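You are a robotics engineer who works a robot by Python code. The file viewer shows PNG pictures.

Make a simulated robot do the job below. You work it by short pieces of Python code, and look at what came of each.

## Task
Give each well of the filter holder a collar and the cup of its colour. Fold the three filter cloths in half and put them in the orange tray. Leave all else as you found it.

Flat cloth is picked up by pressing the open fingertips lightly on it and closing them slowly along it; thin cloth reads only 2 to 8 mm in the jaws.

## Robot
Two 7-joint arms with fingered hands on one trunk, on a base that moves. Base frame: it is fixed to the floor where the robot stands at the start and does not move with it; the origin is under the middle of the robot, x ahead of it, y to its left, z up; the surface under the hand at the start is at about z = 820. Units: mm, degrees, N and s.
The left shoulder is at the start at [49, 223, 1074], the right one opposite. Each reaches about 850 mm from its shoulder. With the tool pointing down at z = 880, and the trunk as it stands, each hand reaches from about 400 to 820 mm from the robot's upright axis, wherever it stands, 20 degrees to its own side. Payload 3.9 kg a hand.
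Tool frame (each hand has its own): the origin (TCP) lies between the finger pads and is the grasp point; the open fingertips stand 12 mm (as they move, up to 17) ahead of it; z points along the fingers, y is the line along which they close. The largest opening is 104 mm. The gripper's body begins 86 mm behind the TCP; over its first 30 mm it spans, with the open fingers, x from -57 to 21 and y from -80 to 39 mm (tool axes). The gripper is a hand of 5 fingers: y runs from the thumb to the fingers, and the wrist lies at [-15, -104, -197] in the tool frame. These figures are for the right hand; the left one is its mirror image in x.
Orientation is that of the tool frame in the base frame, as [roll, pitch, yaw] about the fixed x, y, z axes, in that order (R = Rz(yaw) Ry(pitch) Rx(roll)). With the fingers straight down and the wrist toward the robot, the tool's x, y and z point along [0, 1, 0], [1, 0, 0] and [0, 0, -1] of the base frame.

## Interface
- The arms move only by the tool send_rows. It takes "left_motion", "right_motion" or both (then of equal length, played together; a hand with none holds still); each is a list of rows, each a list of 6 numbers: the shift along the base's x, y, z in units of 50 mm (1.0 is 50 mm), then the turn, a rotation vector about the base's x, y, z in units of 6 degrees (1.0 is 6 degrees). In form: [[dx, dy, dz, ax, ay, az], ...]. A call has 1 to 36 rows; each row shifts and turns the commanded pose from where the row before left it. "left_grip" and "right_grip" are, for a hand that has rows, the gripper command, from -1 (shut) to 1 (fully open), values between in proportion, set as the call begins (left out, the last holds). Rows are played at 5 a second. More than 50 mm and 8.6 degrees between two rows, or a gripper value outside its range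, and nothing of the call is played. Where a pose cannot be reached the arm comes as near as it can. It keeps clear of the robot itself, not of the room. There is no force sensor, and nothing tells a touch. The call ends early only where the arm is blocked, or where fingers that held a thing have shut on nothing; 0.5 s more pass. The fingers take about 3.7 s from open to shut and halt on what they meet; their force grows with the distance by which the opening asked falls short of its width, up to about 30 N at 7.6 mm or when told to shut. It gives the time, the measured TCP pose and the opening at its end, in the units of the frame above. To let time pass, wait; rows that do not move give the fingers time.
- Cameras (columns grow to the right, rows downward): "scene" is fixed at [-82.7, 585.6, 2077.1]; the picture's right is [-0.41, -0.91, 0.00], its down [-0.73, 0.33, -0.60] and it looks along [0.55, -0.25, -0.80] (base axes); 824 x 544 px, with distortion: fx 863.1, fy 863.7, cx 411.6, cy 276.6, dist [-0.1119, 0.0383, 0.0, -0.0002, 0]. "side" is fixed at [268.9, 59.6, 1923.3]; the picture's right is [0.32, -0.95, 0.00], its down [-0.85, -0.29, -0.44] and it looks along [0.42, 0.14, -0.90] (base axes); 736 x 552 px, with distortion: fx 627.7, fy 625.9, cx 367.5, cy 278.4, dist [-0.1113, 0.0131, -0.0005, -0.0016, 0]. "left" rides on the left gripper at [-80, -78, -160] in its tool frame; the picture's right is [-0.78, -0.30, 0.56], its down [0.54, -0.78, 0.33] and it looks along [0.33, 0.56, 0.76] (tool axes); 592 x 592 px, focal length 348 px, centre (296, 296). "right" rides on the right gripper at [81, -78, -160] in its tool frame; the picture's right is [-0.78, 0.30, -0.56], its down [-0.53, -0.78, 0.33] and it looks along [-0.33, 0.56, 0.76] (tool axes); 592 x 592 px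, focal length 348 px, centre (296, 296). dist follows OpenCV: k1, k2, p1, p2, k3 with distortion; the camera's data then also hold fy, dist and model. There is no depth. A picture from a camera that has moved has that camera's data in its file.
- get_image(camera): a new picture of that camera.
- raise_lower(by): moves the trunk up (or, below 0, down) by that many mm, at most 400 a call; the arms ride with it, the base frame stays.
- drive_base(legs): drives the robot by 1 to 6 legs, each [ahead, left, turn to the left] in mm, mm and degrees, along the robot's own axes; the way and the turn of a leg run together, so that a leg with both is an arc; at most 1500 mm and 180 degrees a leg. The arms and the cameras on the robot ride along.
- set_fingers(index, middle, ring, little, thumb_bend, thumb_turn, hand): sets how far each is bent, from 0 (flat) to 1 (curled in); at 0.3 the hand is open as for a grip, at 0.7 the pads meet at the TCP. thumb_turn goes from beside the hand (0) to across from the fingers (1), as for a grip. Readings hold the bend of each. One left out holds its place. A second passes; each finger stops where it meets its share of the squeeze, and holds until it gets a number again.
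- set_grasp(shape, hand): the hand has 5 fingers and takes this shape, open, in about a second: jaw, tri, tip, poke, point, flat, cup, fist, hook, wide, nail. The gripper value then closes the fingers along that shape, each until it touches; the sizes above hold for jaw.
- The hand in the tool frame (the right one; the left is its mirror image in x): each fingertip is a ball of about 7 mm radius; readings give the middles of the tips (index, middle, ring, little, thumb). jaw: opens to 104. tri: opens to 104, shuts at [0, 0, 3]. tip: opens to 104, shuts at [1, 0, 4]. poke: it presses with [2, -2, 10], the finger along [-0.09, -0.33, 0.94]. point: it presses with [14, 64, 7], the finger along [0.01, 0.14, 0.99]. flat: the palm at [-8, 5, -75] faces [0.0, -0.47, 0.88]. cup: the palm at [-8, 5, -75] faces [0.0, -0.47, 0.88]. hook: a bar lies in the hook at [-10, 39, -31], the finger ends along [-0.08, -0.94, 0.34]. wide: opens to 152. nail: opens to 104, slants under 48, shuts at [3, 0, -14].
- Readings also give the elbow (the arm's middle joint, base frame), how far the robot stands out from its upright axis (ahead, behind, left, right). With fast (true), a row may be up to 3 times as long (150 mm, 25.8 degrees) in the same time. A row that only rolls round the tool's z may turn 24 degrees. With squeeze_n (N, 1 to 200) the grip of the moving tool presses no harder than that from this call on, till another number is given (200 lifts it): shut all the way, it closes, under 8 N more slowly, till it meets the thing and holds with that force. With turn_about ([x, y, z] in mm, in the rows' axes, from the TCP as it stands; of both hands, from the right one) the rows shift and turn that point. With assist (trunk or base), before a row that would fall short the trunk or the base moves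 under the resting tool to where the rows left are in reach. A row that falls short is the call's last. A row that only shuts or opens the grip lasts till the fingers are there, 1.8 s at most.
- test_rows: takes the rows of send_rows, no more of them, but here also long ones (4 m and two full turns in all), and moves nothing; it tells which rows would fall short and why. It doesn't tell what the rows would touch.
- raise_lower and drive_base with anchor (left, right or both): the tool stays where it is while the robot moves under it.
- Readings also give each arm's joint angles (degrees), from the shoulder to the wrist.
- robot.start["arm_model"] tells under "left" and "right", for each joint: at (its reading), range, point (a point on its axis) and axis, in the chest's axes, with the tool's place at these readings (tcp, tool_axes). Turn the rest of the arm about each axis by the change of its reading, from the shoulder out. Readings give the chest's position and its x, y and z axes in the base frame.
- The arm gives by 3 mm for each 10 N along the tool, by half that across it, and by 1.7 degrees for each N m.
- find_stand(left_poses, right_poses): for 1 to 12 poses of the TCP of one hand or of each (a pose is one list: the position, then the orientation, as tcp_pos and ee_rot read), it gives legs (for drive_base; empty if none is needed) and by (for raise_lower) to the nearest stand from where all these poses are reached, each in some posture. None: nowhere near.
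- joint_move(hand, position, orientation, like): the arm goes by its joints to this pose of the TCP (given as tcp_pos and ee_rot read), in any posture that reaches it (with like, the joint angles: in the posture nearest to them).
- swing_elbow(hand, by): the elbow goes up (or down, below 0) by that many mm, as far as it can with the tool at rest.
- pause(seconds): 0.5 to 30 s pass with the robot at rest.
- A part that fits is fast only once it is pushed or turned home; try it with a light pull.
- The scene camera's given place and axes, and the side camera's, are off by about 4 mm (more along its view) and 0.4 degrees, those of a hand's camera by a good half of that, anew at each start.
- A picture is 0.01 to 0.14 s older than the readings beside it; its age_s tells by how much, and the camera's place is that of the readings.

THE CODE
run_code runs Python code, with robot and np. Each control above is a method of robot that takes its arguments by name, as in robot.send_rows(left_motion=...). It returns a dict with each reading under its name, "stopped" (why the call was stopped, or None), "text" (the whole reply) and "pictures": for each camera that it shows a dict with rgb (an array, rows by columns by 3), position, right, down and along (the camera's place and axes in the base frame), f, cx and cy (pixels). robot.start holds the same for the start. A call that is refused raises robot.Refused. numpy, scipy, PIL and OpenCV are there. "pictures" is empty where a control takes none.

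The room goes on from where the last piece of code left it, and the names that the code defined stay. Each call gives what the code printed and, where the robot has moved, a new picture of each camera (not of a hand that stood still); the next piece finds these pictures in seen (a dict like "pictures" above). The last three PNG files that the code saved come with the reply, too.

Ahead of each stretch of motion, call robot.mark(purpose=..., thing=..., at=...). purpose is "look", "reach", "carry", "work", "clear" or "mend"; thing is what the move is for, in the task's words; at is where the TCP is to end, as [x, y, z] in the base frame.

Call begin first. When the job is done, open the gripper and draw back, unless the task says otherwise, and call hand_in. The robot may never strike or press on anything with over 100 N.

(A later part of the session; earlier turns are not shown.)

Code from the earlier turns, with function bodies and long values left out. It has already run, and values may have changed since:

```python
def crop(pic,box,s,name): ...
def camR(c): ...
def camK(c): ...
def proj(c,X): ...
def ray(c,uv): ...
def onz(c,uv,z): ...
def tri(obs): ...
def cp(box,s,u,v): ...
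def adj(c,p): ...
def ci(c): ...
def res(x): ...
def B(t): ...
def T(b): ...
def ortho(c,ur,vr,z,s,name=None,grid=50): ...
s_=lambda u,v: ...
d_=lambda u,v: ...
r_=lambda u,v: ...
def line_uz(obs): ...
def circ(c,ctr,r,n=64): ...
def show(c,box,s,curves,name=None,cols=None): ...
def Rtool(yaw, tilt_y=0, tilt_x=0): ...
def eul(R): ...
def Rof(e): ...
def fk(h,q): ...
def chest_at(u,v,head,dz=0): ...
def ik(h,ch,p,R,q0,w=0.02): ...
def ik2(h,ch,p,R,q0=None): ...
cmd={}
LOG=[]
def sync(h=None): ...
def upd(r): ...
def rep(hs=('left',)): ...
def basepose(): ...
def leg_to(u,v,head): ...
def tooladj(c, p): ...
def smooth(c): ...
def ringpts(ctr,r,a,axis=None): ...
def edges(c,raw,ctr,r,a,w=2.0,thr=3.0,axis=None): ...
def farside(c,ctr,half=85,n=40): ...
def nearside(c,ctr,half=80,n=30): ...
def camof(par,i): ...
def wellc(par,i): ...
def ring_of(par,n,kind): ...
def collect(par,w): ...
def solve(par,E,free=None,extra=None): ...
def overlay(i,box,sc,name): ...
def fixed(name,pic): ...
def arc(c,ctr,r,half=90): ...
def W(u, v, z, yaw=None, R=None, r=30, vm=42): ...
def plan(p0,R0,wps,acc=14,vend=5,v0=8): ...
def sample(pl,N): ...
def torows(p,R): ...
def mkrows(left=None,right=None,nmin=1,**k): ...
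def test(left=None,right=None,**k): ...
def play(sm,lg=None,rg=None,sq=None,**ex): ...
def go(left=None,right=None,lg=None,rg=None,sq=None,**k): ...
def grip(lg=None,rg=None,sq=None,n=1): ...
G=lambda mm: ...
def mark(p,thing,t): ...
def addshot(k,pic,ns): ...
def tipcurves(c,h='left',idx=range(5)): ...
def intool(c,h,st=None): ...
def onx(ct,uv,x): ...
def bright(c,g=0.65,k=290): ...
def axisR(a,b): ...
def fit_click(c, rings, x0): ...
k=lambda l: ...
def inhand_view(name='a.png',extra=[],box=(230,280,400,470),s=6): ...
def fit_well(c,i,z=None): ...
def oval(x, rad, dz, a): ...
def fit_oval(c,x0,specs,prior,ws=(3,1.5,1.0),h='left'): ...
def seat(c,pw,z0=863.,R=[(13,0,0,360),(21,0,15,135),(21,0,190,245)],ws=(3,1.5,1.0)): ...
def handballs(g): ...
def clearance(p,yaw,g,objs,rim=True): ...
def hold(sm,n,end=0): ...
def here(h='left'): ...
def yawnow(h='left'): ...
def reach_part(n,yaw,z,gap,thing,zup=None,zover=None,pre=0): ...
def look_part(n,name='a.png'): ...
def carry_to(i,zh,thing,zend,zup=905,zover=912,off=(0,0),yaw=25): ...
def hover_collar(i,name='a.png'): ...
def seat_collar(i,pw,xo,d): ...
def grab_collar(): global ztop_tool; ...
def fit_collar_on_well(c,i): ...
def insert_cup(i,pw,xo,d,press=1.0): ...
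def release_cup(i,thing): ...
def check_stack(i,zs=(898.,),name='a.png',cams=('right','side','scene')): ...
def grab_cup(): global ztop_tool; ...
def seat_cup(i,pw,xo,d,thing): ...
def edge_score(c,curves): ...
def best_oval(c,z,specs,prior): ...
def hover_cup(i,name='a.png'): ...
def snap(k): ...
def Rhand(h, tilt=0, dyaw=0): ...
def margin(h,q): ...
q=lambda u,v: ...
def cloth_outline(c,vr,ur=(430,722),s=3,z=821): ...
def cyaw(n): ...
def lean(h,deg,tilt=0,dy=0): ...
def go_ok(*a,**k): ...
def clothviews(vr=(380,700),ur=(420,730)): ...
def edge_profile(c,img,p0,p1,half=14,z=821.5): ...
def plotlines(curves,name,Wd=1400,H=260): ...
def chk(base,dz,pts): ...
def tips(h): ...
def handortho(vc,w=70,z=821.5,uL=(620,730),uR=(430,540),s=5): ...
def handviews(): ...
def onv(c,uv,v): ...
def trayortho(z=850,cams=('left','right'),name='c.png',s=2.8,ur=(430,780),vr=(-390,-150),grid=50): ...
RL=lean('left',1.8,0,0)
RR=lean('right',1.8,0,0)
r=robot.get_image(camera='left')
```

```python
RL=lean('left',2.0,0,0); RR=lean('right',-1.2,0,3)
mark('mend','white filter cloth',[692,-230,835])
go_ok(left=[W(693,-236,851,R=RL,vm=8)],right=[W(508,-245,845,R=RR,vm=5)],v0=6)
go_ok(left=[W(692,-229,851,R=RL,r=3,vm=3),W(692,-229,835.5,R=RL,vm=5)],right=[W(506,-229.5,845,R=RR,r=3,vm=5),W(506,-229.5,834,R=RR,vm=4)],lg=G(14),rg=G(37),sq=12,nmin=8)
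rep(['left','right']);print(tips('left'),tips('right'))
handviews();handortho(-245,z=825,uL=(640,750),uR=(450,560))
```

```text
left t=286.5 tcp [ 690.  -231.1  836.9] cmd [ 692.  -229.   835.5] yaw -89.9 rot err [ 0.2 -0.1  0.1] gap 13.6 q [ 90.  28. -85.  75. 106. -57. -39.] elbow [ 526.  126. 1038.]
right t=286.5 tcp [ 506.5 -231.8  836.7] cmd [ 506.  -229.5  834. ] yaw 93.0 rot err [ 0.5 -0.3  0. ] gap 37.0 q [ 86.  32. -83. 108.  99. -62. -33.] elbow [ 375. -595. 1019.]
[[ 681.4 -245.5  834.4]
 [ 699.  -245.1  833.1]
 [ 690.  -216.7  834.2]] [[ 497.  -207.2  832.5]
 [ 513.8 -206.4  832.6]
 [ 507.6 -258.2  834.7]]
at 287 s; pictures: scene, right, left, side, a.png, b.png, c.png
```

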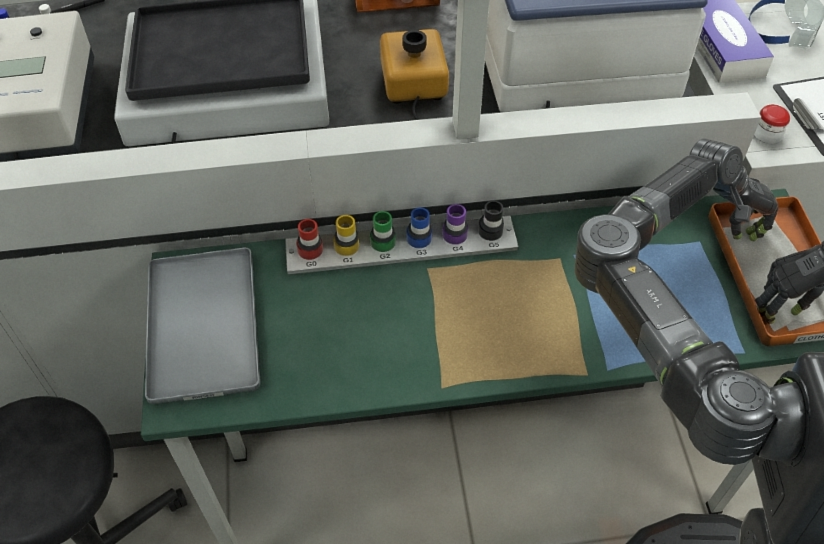

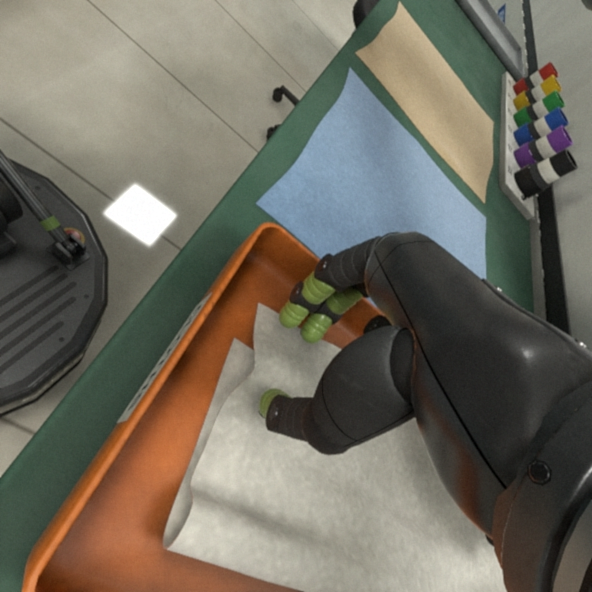

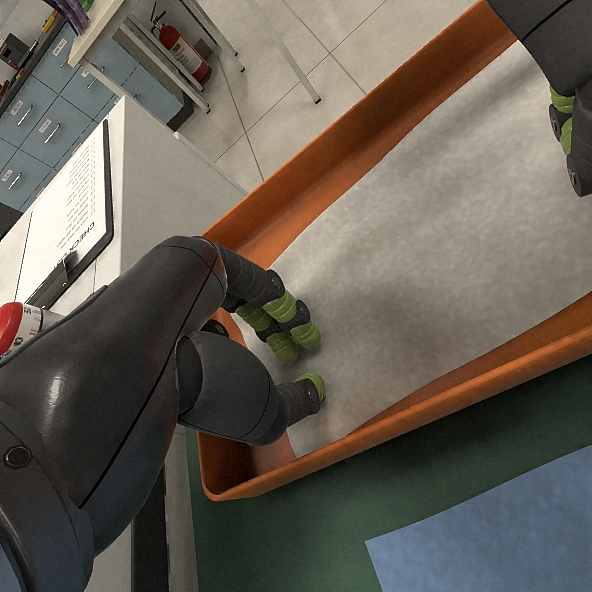

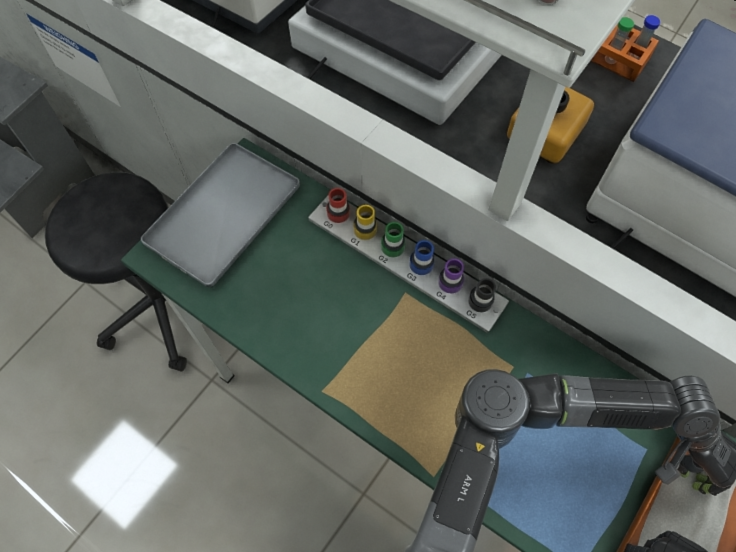

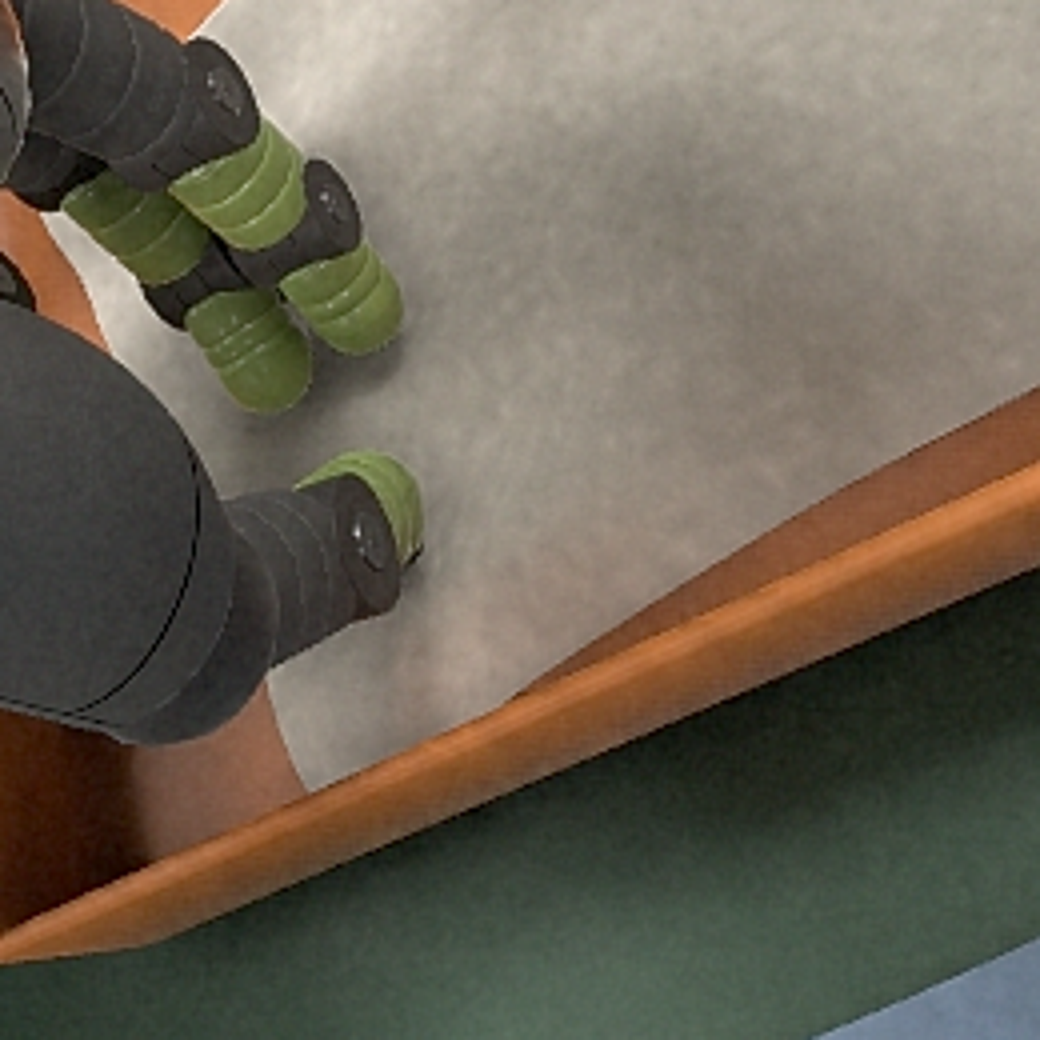

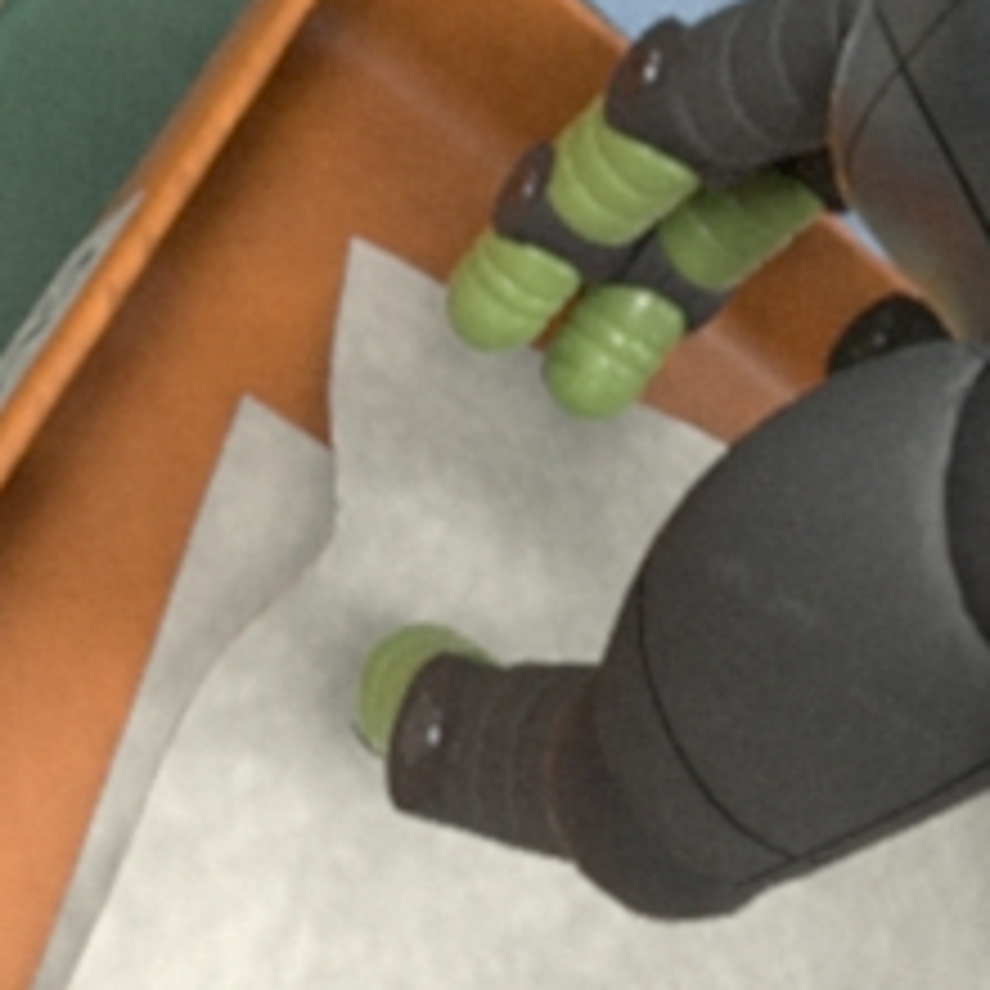

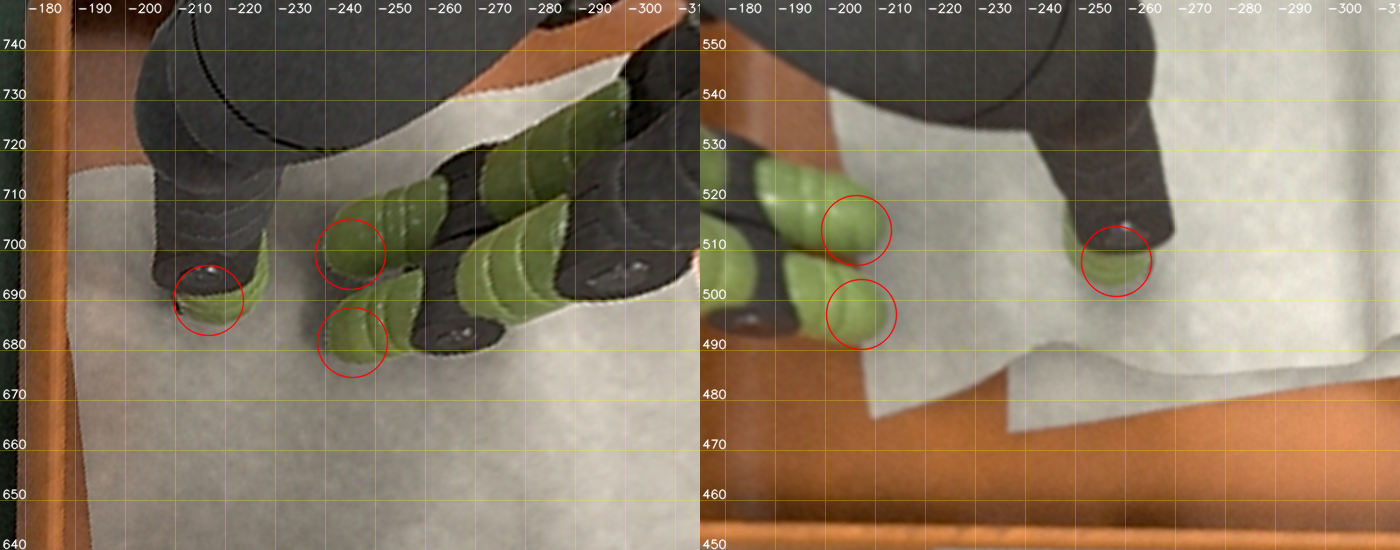

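```python
mark('mend','white filter cloth',[692,-235,843])
go_ok(left=[W(692,-229,834.3,R=RL,r=1,vm=3),W(692,-259,834.3,R=RL,vm=4)],right=[W(506,-244,834,R=RR,vm=4)],v0=3)
rep(['left','right'])
RL=lean('left',3.8,0,0); RR=lean('right',-1.2,0,3)
go_ok(left=[W(692,-259,844,R=RL,vm=6)],right=[W(506,-244,844,R=RR,vm=6)],v0=6)
go_ok(left=[W(690,-234,844,R=RL,vm=6)],right=[W(506,-235,844,R=RR,vm=6)],lg=G(37),nmin=5)
rep(['left','right']);print(tips('left'),tips('right'))
trayortho(z=826,cams=('left','right','scene'),s=2.2,name='a.png');handortho(-245,z=825,uL=(640,750),uR=(450,560))
```

```text
left t=288.7 tcp [ 690.9 -260.4  836.7] cmd [ 692.  -259.   834.3] yaw -89.9 rot err [ 0.3 -0.1  0.1] gap 15.1 q [ 90.  23. -85.  71. 105. -57. -38.] elbow [ 531.  100. 1037.]
right t=288.7 tcp [ 506.1 -244.2  836.7] cmd [ 506. -244.  834.] yaw 93.1 rot err [ 0.3 -0.3  0.1] gap 36.3 q [ 86.  34. -82. 108. 100. -63. -34.] elbow [ 368. -604. 1019.]
left t=290.8 tcp [ 689.  -235.7  844.8] cmd [ 690. -234.  844.] yaw -89.9 rot err [ 0.2 -0.3  0.1] gap 33.5 q [ 90.  28. -85.  76. 107. -56. -39.] elbow [ 525.  128. 1039.]
right t=290.8 tcp [ 506.6 -236.6  844.1] cmd [ 506. -235.  844.] yaw 93.1 rot err [ 0.1 -0.1  0.1] gap 37.2 q [ 87.  33. -83. 108. 101. -63. -33.] elbow [ 374. -599. 1026.]
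[[ 680.4 -260.6  842.3]
 [ 698.5 -260.9  842.1]
 [ 689.1 -210.8  840.8]] [[ 497.1 -212.1  839.7]
 [ 513.9 -211.2  839.7]
 [ 508.3 -263.1  841.9]]
at 291 s; pictures: scene, right, left, side, a.png, c.png
```

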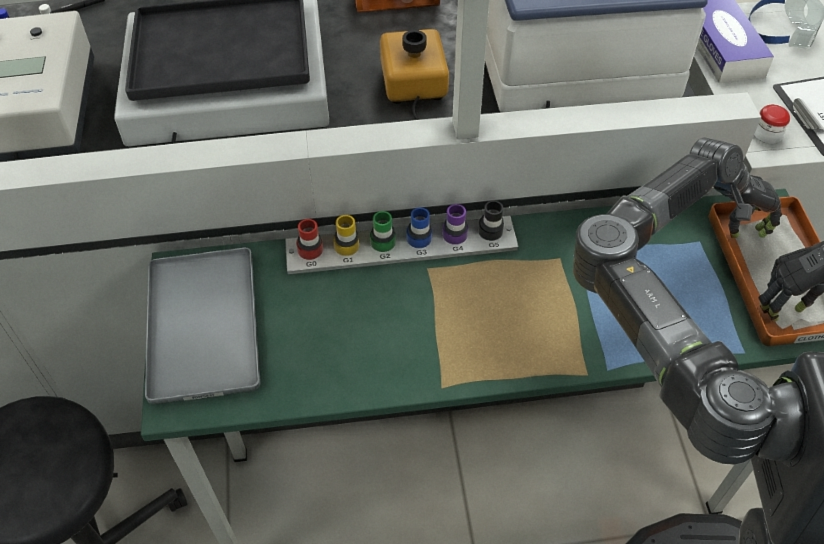

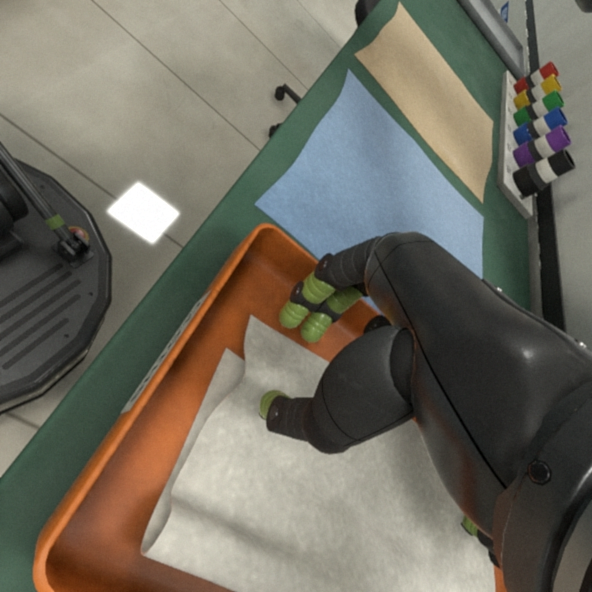

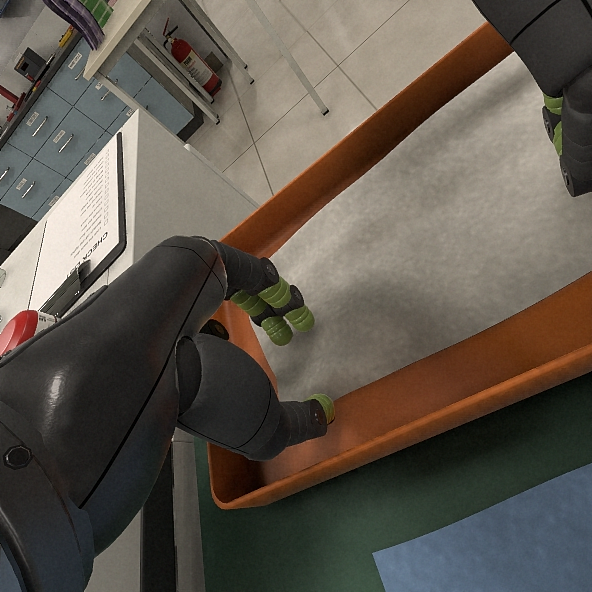

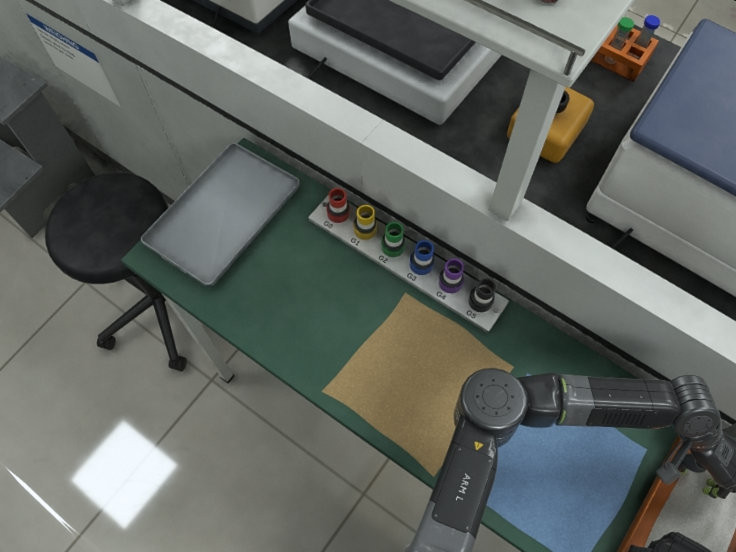

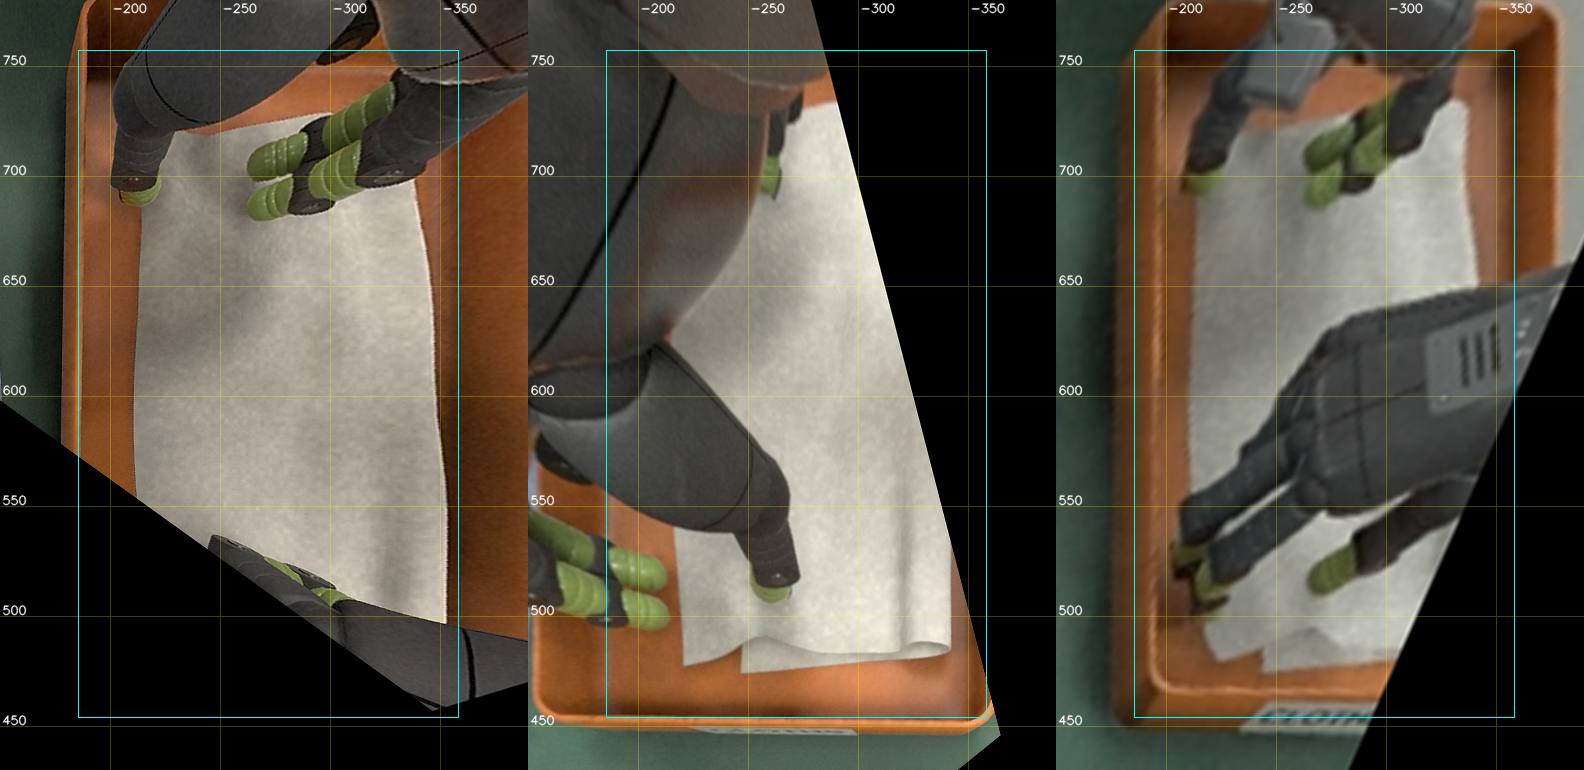

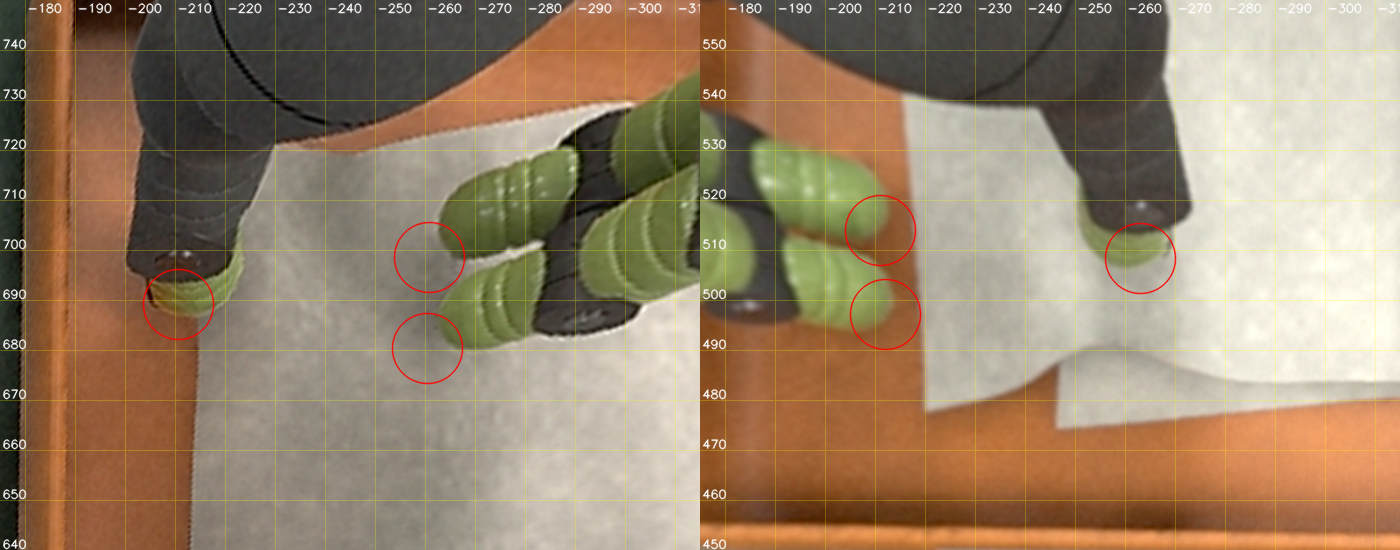

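```python
RL=lean('left',5,0,-1); RR=lean('right',-1.2,0,3)
mark('mend','white filter cloth',[688,-243,833])
go_ok(left=[W(688,-232.5,833.6,R=RL,vm=5)],right=[W(508,-235,833.4,R=RR,vm=5)],v0=5)
rep(['left','right']);print(tips('left'),tips('right'))
RL=lean('left',8,0,-1); RR=lean('right',-1.0,0,3)
go_ok(left=[W(688,-241.5,832.8,R=RL,vm=3)],right=[W(508,-244,833.0,R=RR,vm=3)],lg=G(17),rg=G(17),sq=7,nmin=7)
rep(['left','right']);print(tips('left'),tips('right'))
handviews();handortho(-245,z=825,uL=(640,750),uR=(450,560))
```

```text
left t=291.8 tcp [ 686.7 -233.6  838.1] cmd [ 688.  -232.5  833.6] yaw -90.9 rot err [ 0.5 -0.2  0.1] gap 34.6 q [ 89.  28. -84.  76. 108. -56. -41.] elbow [ 524.  131. 1031.]
right t=291.8 tcp [ 507.7 -236.4  836.4] cmd [ 508.  -235.   833.4] yaw 93.0 rot err [ 0.1 -0.1  0. ] gap 37.4 q [ 86.  33. -83. 108. 100. -62. -34.] elbow [ 374. -598. 1021.]
[[ 677.6 -258.4  836.1]
 [ 695.7 -259.   835.8]
 [ 687.8 -207.3  834.1]] [[ 498.2 -211.8  832. ]
 [ 515.  -211.   832. ]
 [ 509.3 -262.9  834.2]]
left t=293.8 tcp [ 686.7 -242.8  836.2] cmd [ 688.  -241.5  832.8] yaw -90.9 rot err [-0.1 -0.4  0.2] gap 12.3 q [ 87.  28. -82.  76. 108. -54. -43.] elbow [ 522.  132. 1021.]
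right t=293.8 tcp [ 508.2 -244.6  835.5] cmd [ 508. -244.  833.] yaw 93.1 rot err [ 0.2 -0.3  0.1] gap 14.4 q [ 86.  34. -83. 108. 100. -63. -35.] elbow [ 369. -604. 1020.]
[[ 677.7 -251.7  833.8]
 [ 695.3 -253.8  835. ]
 [ 685.7 -232.1  834.3]] [[ 500.3 -233.7  831.2]
 [ 516.6 -231.9  832.4]
 [ 507.9 -255.8  834.4]]
at 294 s; pictures: scene, right, left, side, a.png, b.png, c.png
```

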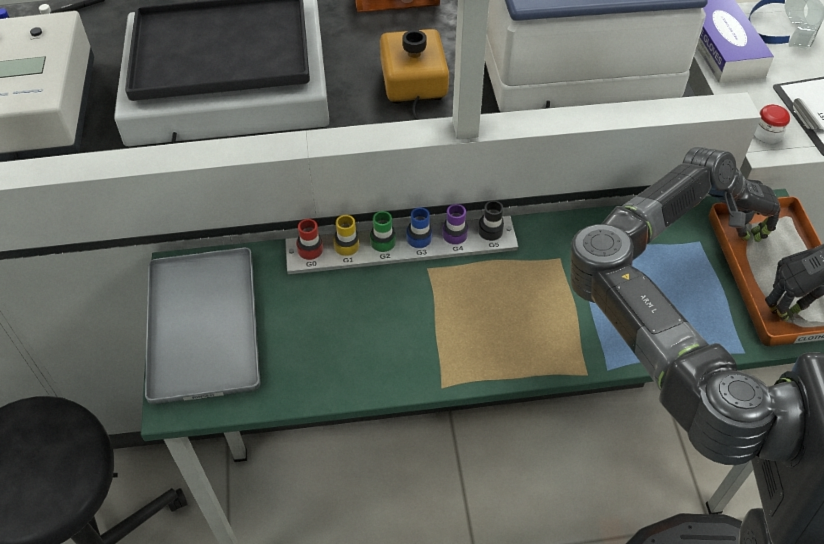

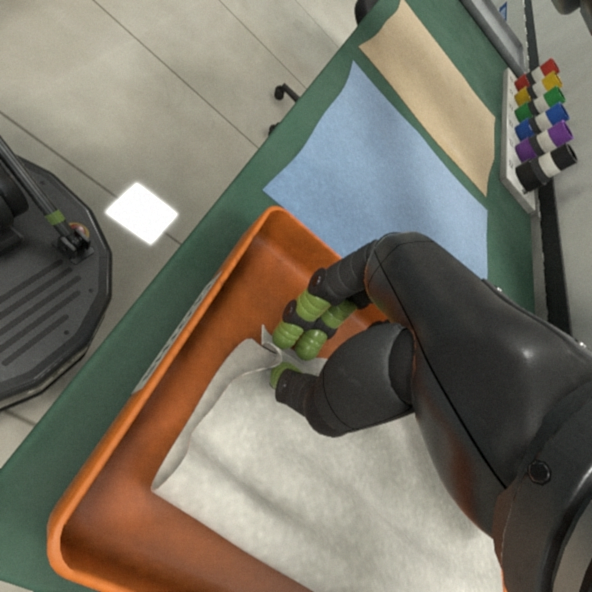

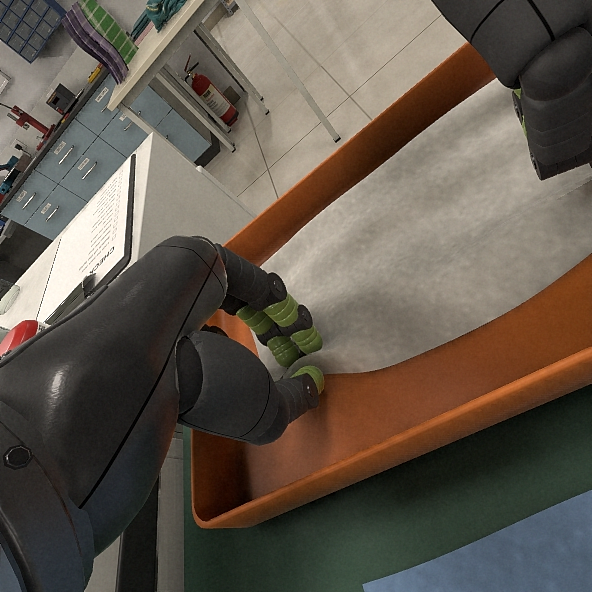

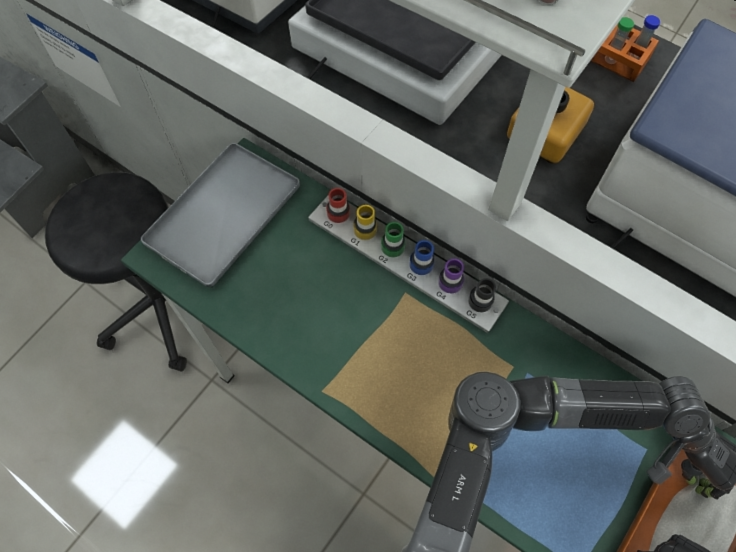

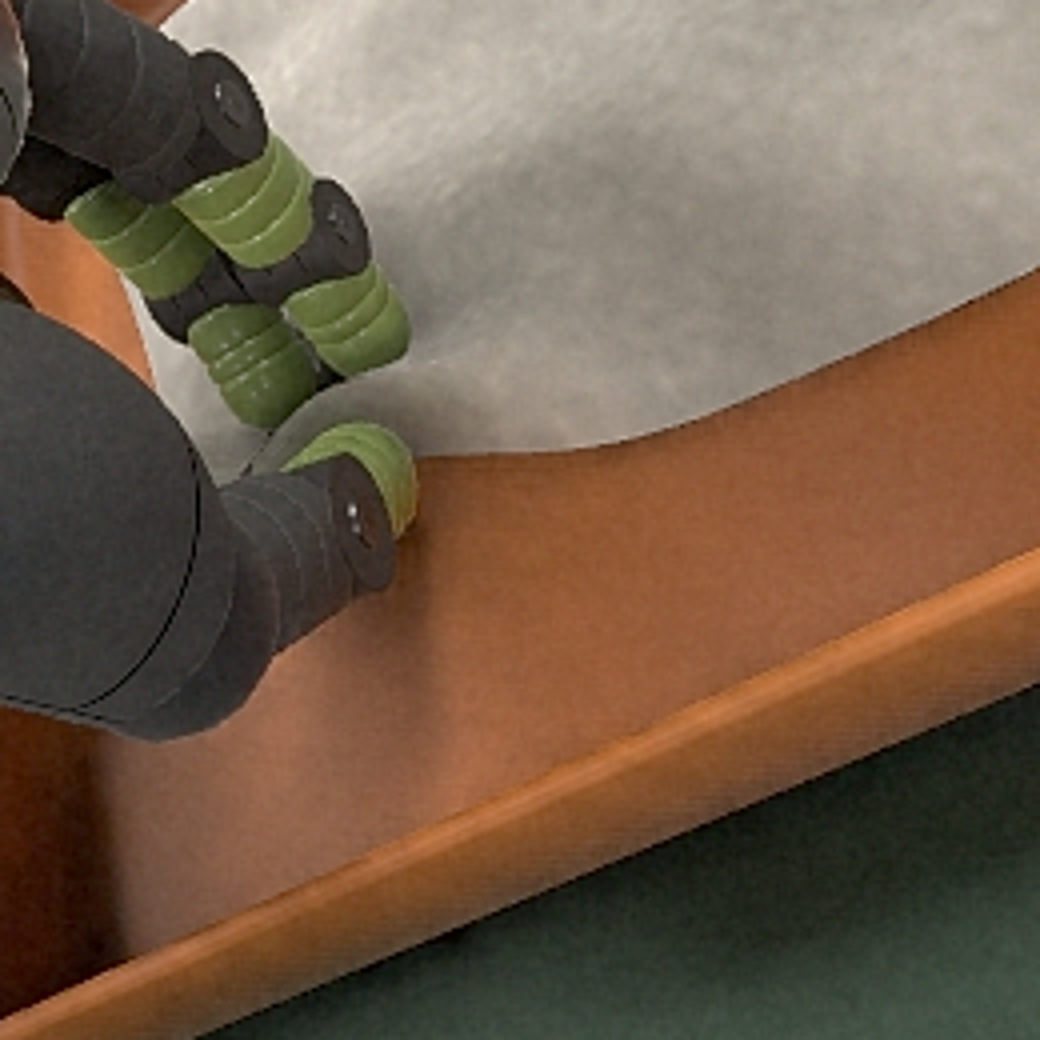

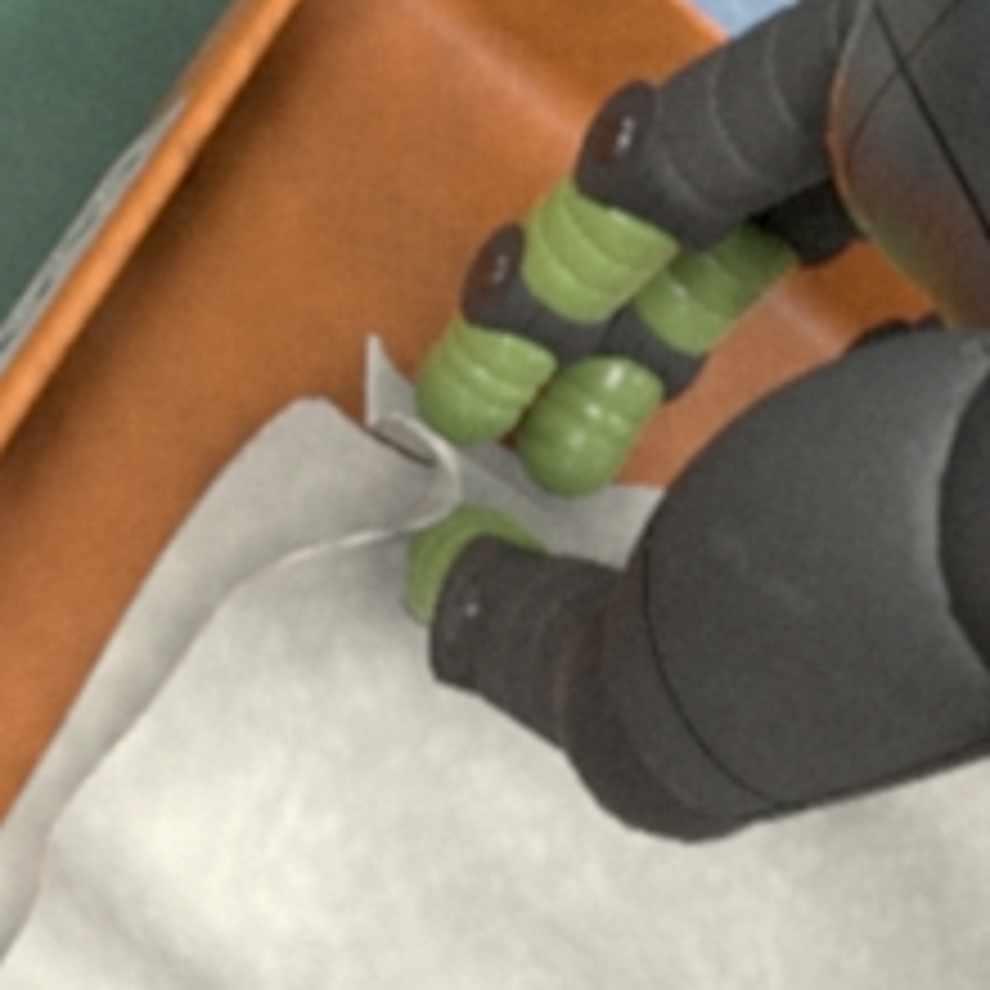

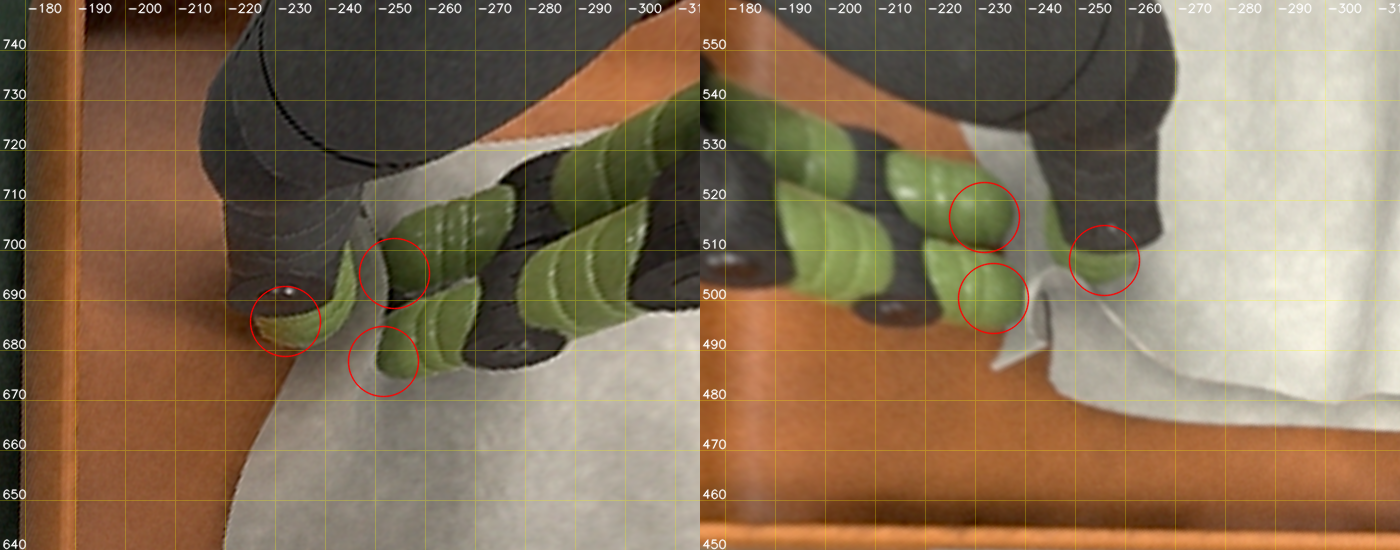

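```python
RL=lean('left',5,0,-1)
go_ok(left=[W(688,-242.5,834.2,R=RL,vm=3)],right=[W(508,-244.5,834.4,R=RR,vm=3)],lg=-1,rg=-1,sq=12,nmin=6)
rep(['left','right']);print(tips('left'),tips('right'))
RL=lean('left',0,0,0); RR=lean('right',0,0,0)
mark('mend','white filter cloth',[690,-250,880])
go_ok(left=[W(688,-243,848,R=cmd['left'][1],r=8,vm=6),W(689,-250,880,R=RL,vm=12)],right=[W(508,-245,848,R=cmd['right'][1],r=8,vm=6),W(508,-250,880,R=RR,vm=12)],v0=4)
rep(['left','right'])
handviews();crop(snap('scene'),(680,150,824,370),5,'c.png')
```

```text
left t=295.6 tcp [ 686.5 -243.8  835.7] cmd [ 688.  -242.5  834.2] yaw -90.9 rot err [ 0.2 -0.1  0.1] gap 3.7 q [ 88.  27. -84.  75. 107. -56. -41.] elbow [ 526.  123. 1028.]
right t=295.6 tcp [ 508.6 -245.   835.8] cmd [ 508.  -244.5  834.4] yaw 93.0 rot err [ 0.2 -0.3  0. ] gap 5.7 q [ 86.  34. -83. 108. 100. -63. -35.] elbow [ 369. -604. 1020.]
[[ 677.4 -248.7  832.4]
 [ 695.8 -248.8  834. ]
 [ 686.  -237.   833.9]] [[ 498.9 -237.8  833.4]
 [ 517.7 -235.9  833.1]
 [ 507.7 -251.1  834.3]]
left t=297.1 tcp [ 687.6 -251.2  880.8] cmd [ 689. -250.  880.] yaw -90.2 rot err [ 0.  -0.  -0.2] gap 1.8 q [ 95.  24. -85.  73. 107. -62. -35.] elbow [ 532.  105. 1064.]
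right t=297.1 tcp [ 508.  -252.   879.9] cmd [ 508. -250.  880.] yaw 90.0 rot err [ 0.2 -0.2  0. ] gap 5.6 q [ 89.  36. -79. 110. 103. -65. -30.] elbow [ 364. -613. 1039.]
at 298 s; pictures: scene, right, left, side, a.png, b.png, c.png
```

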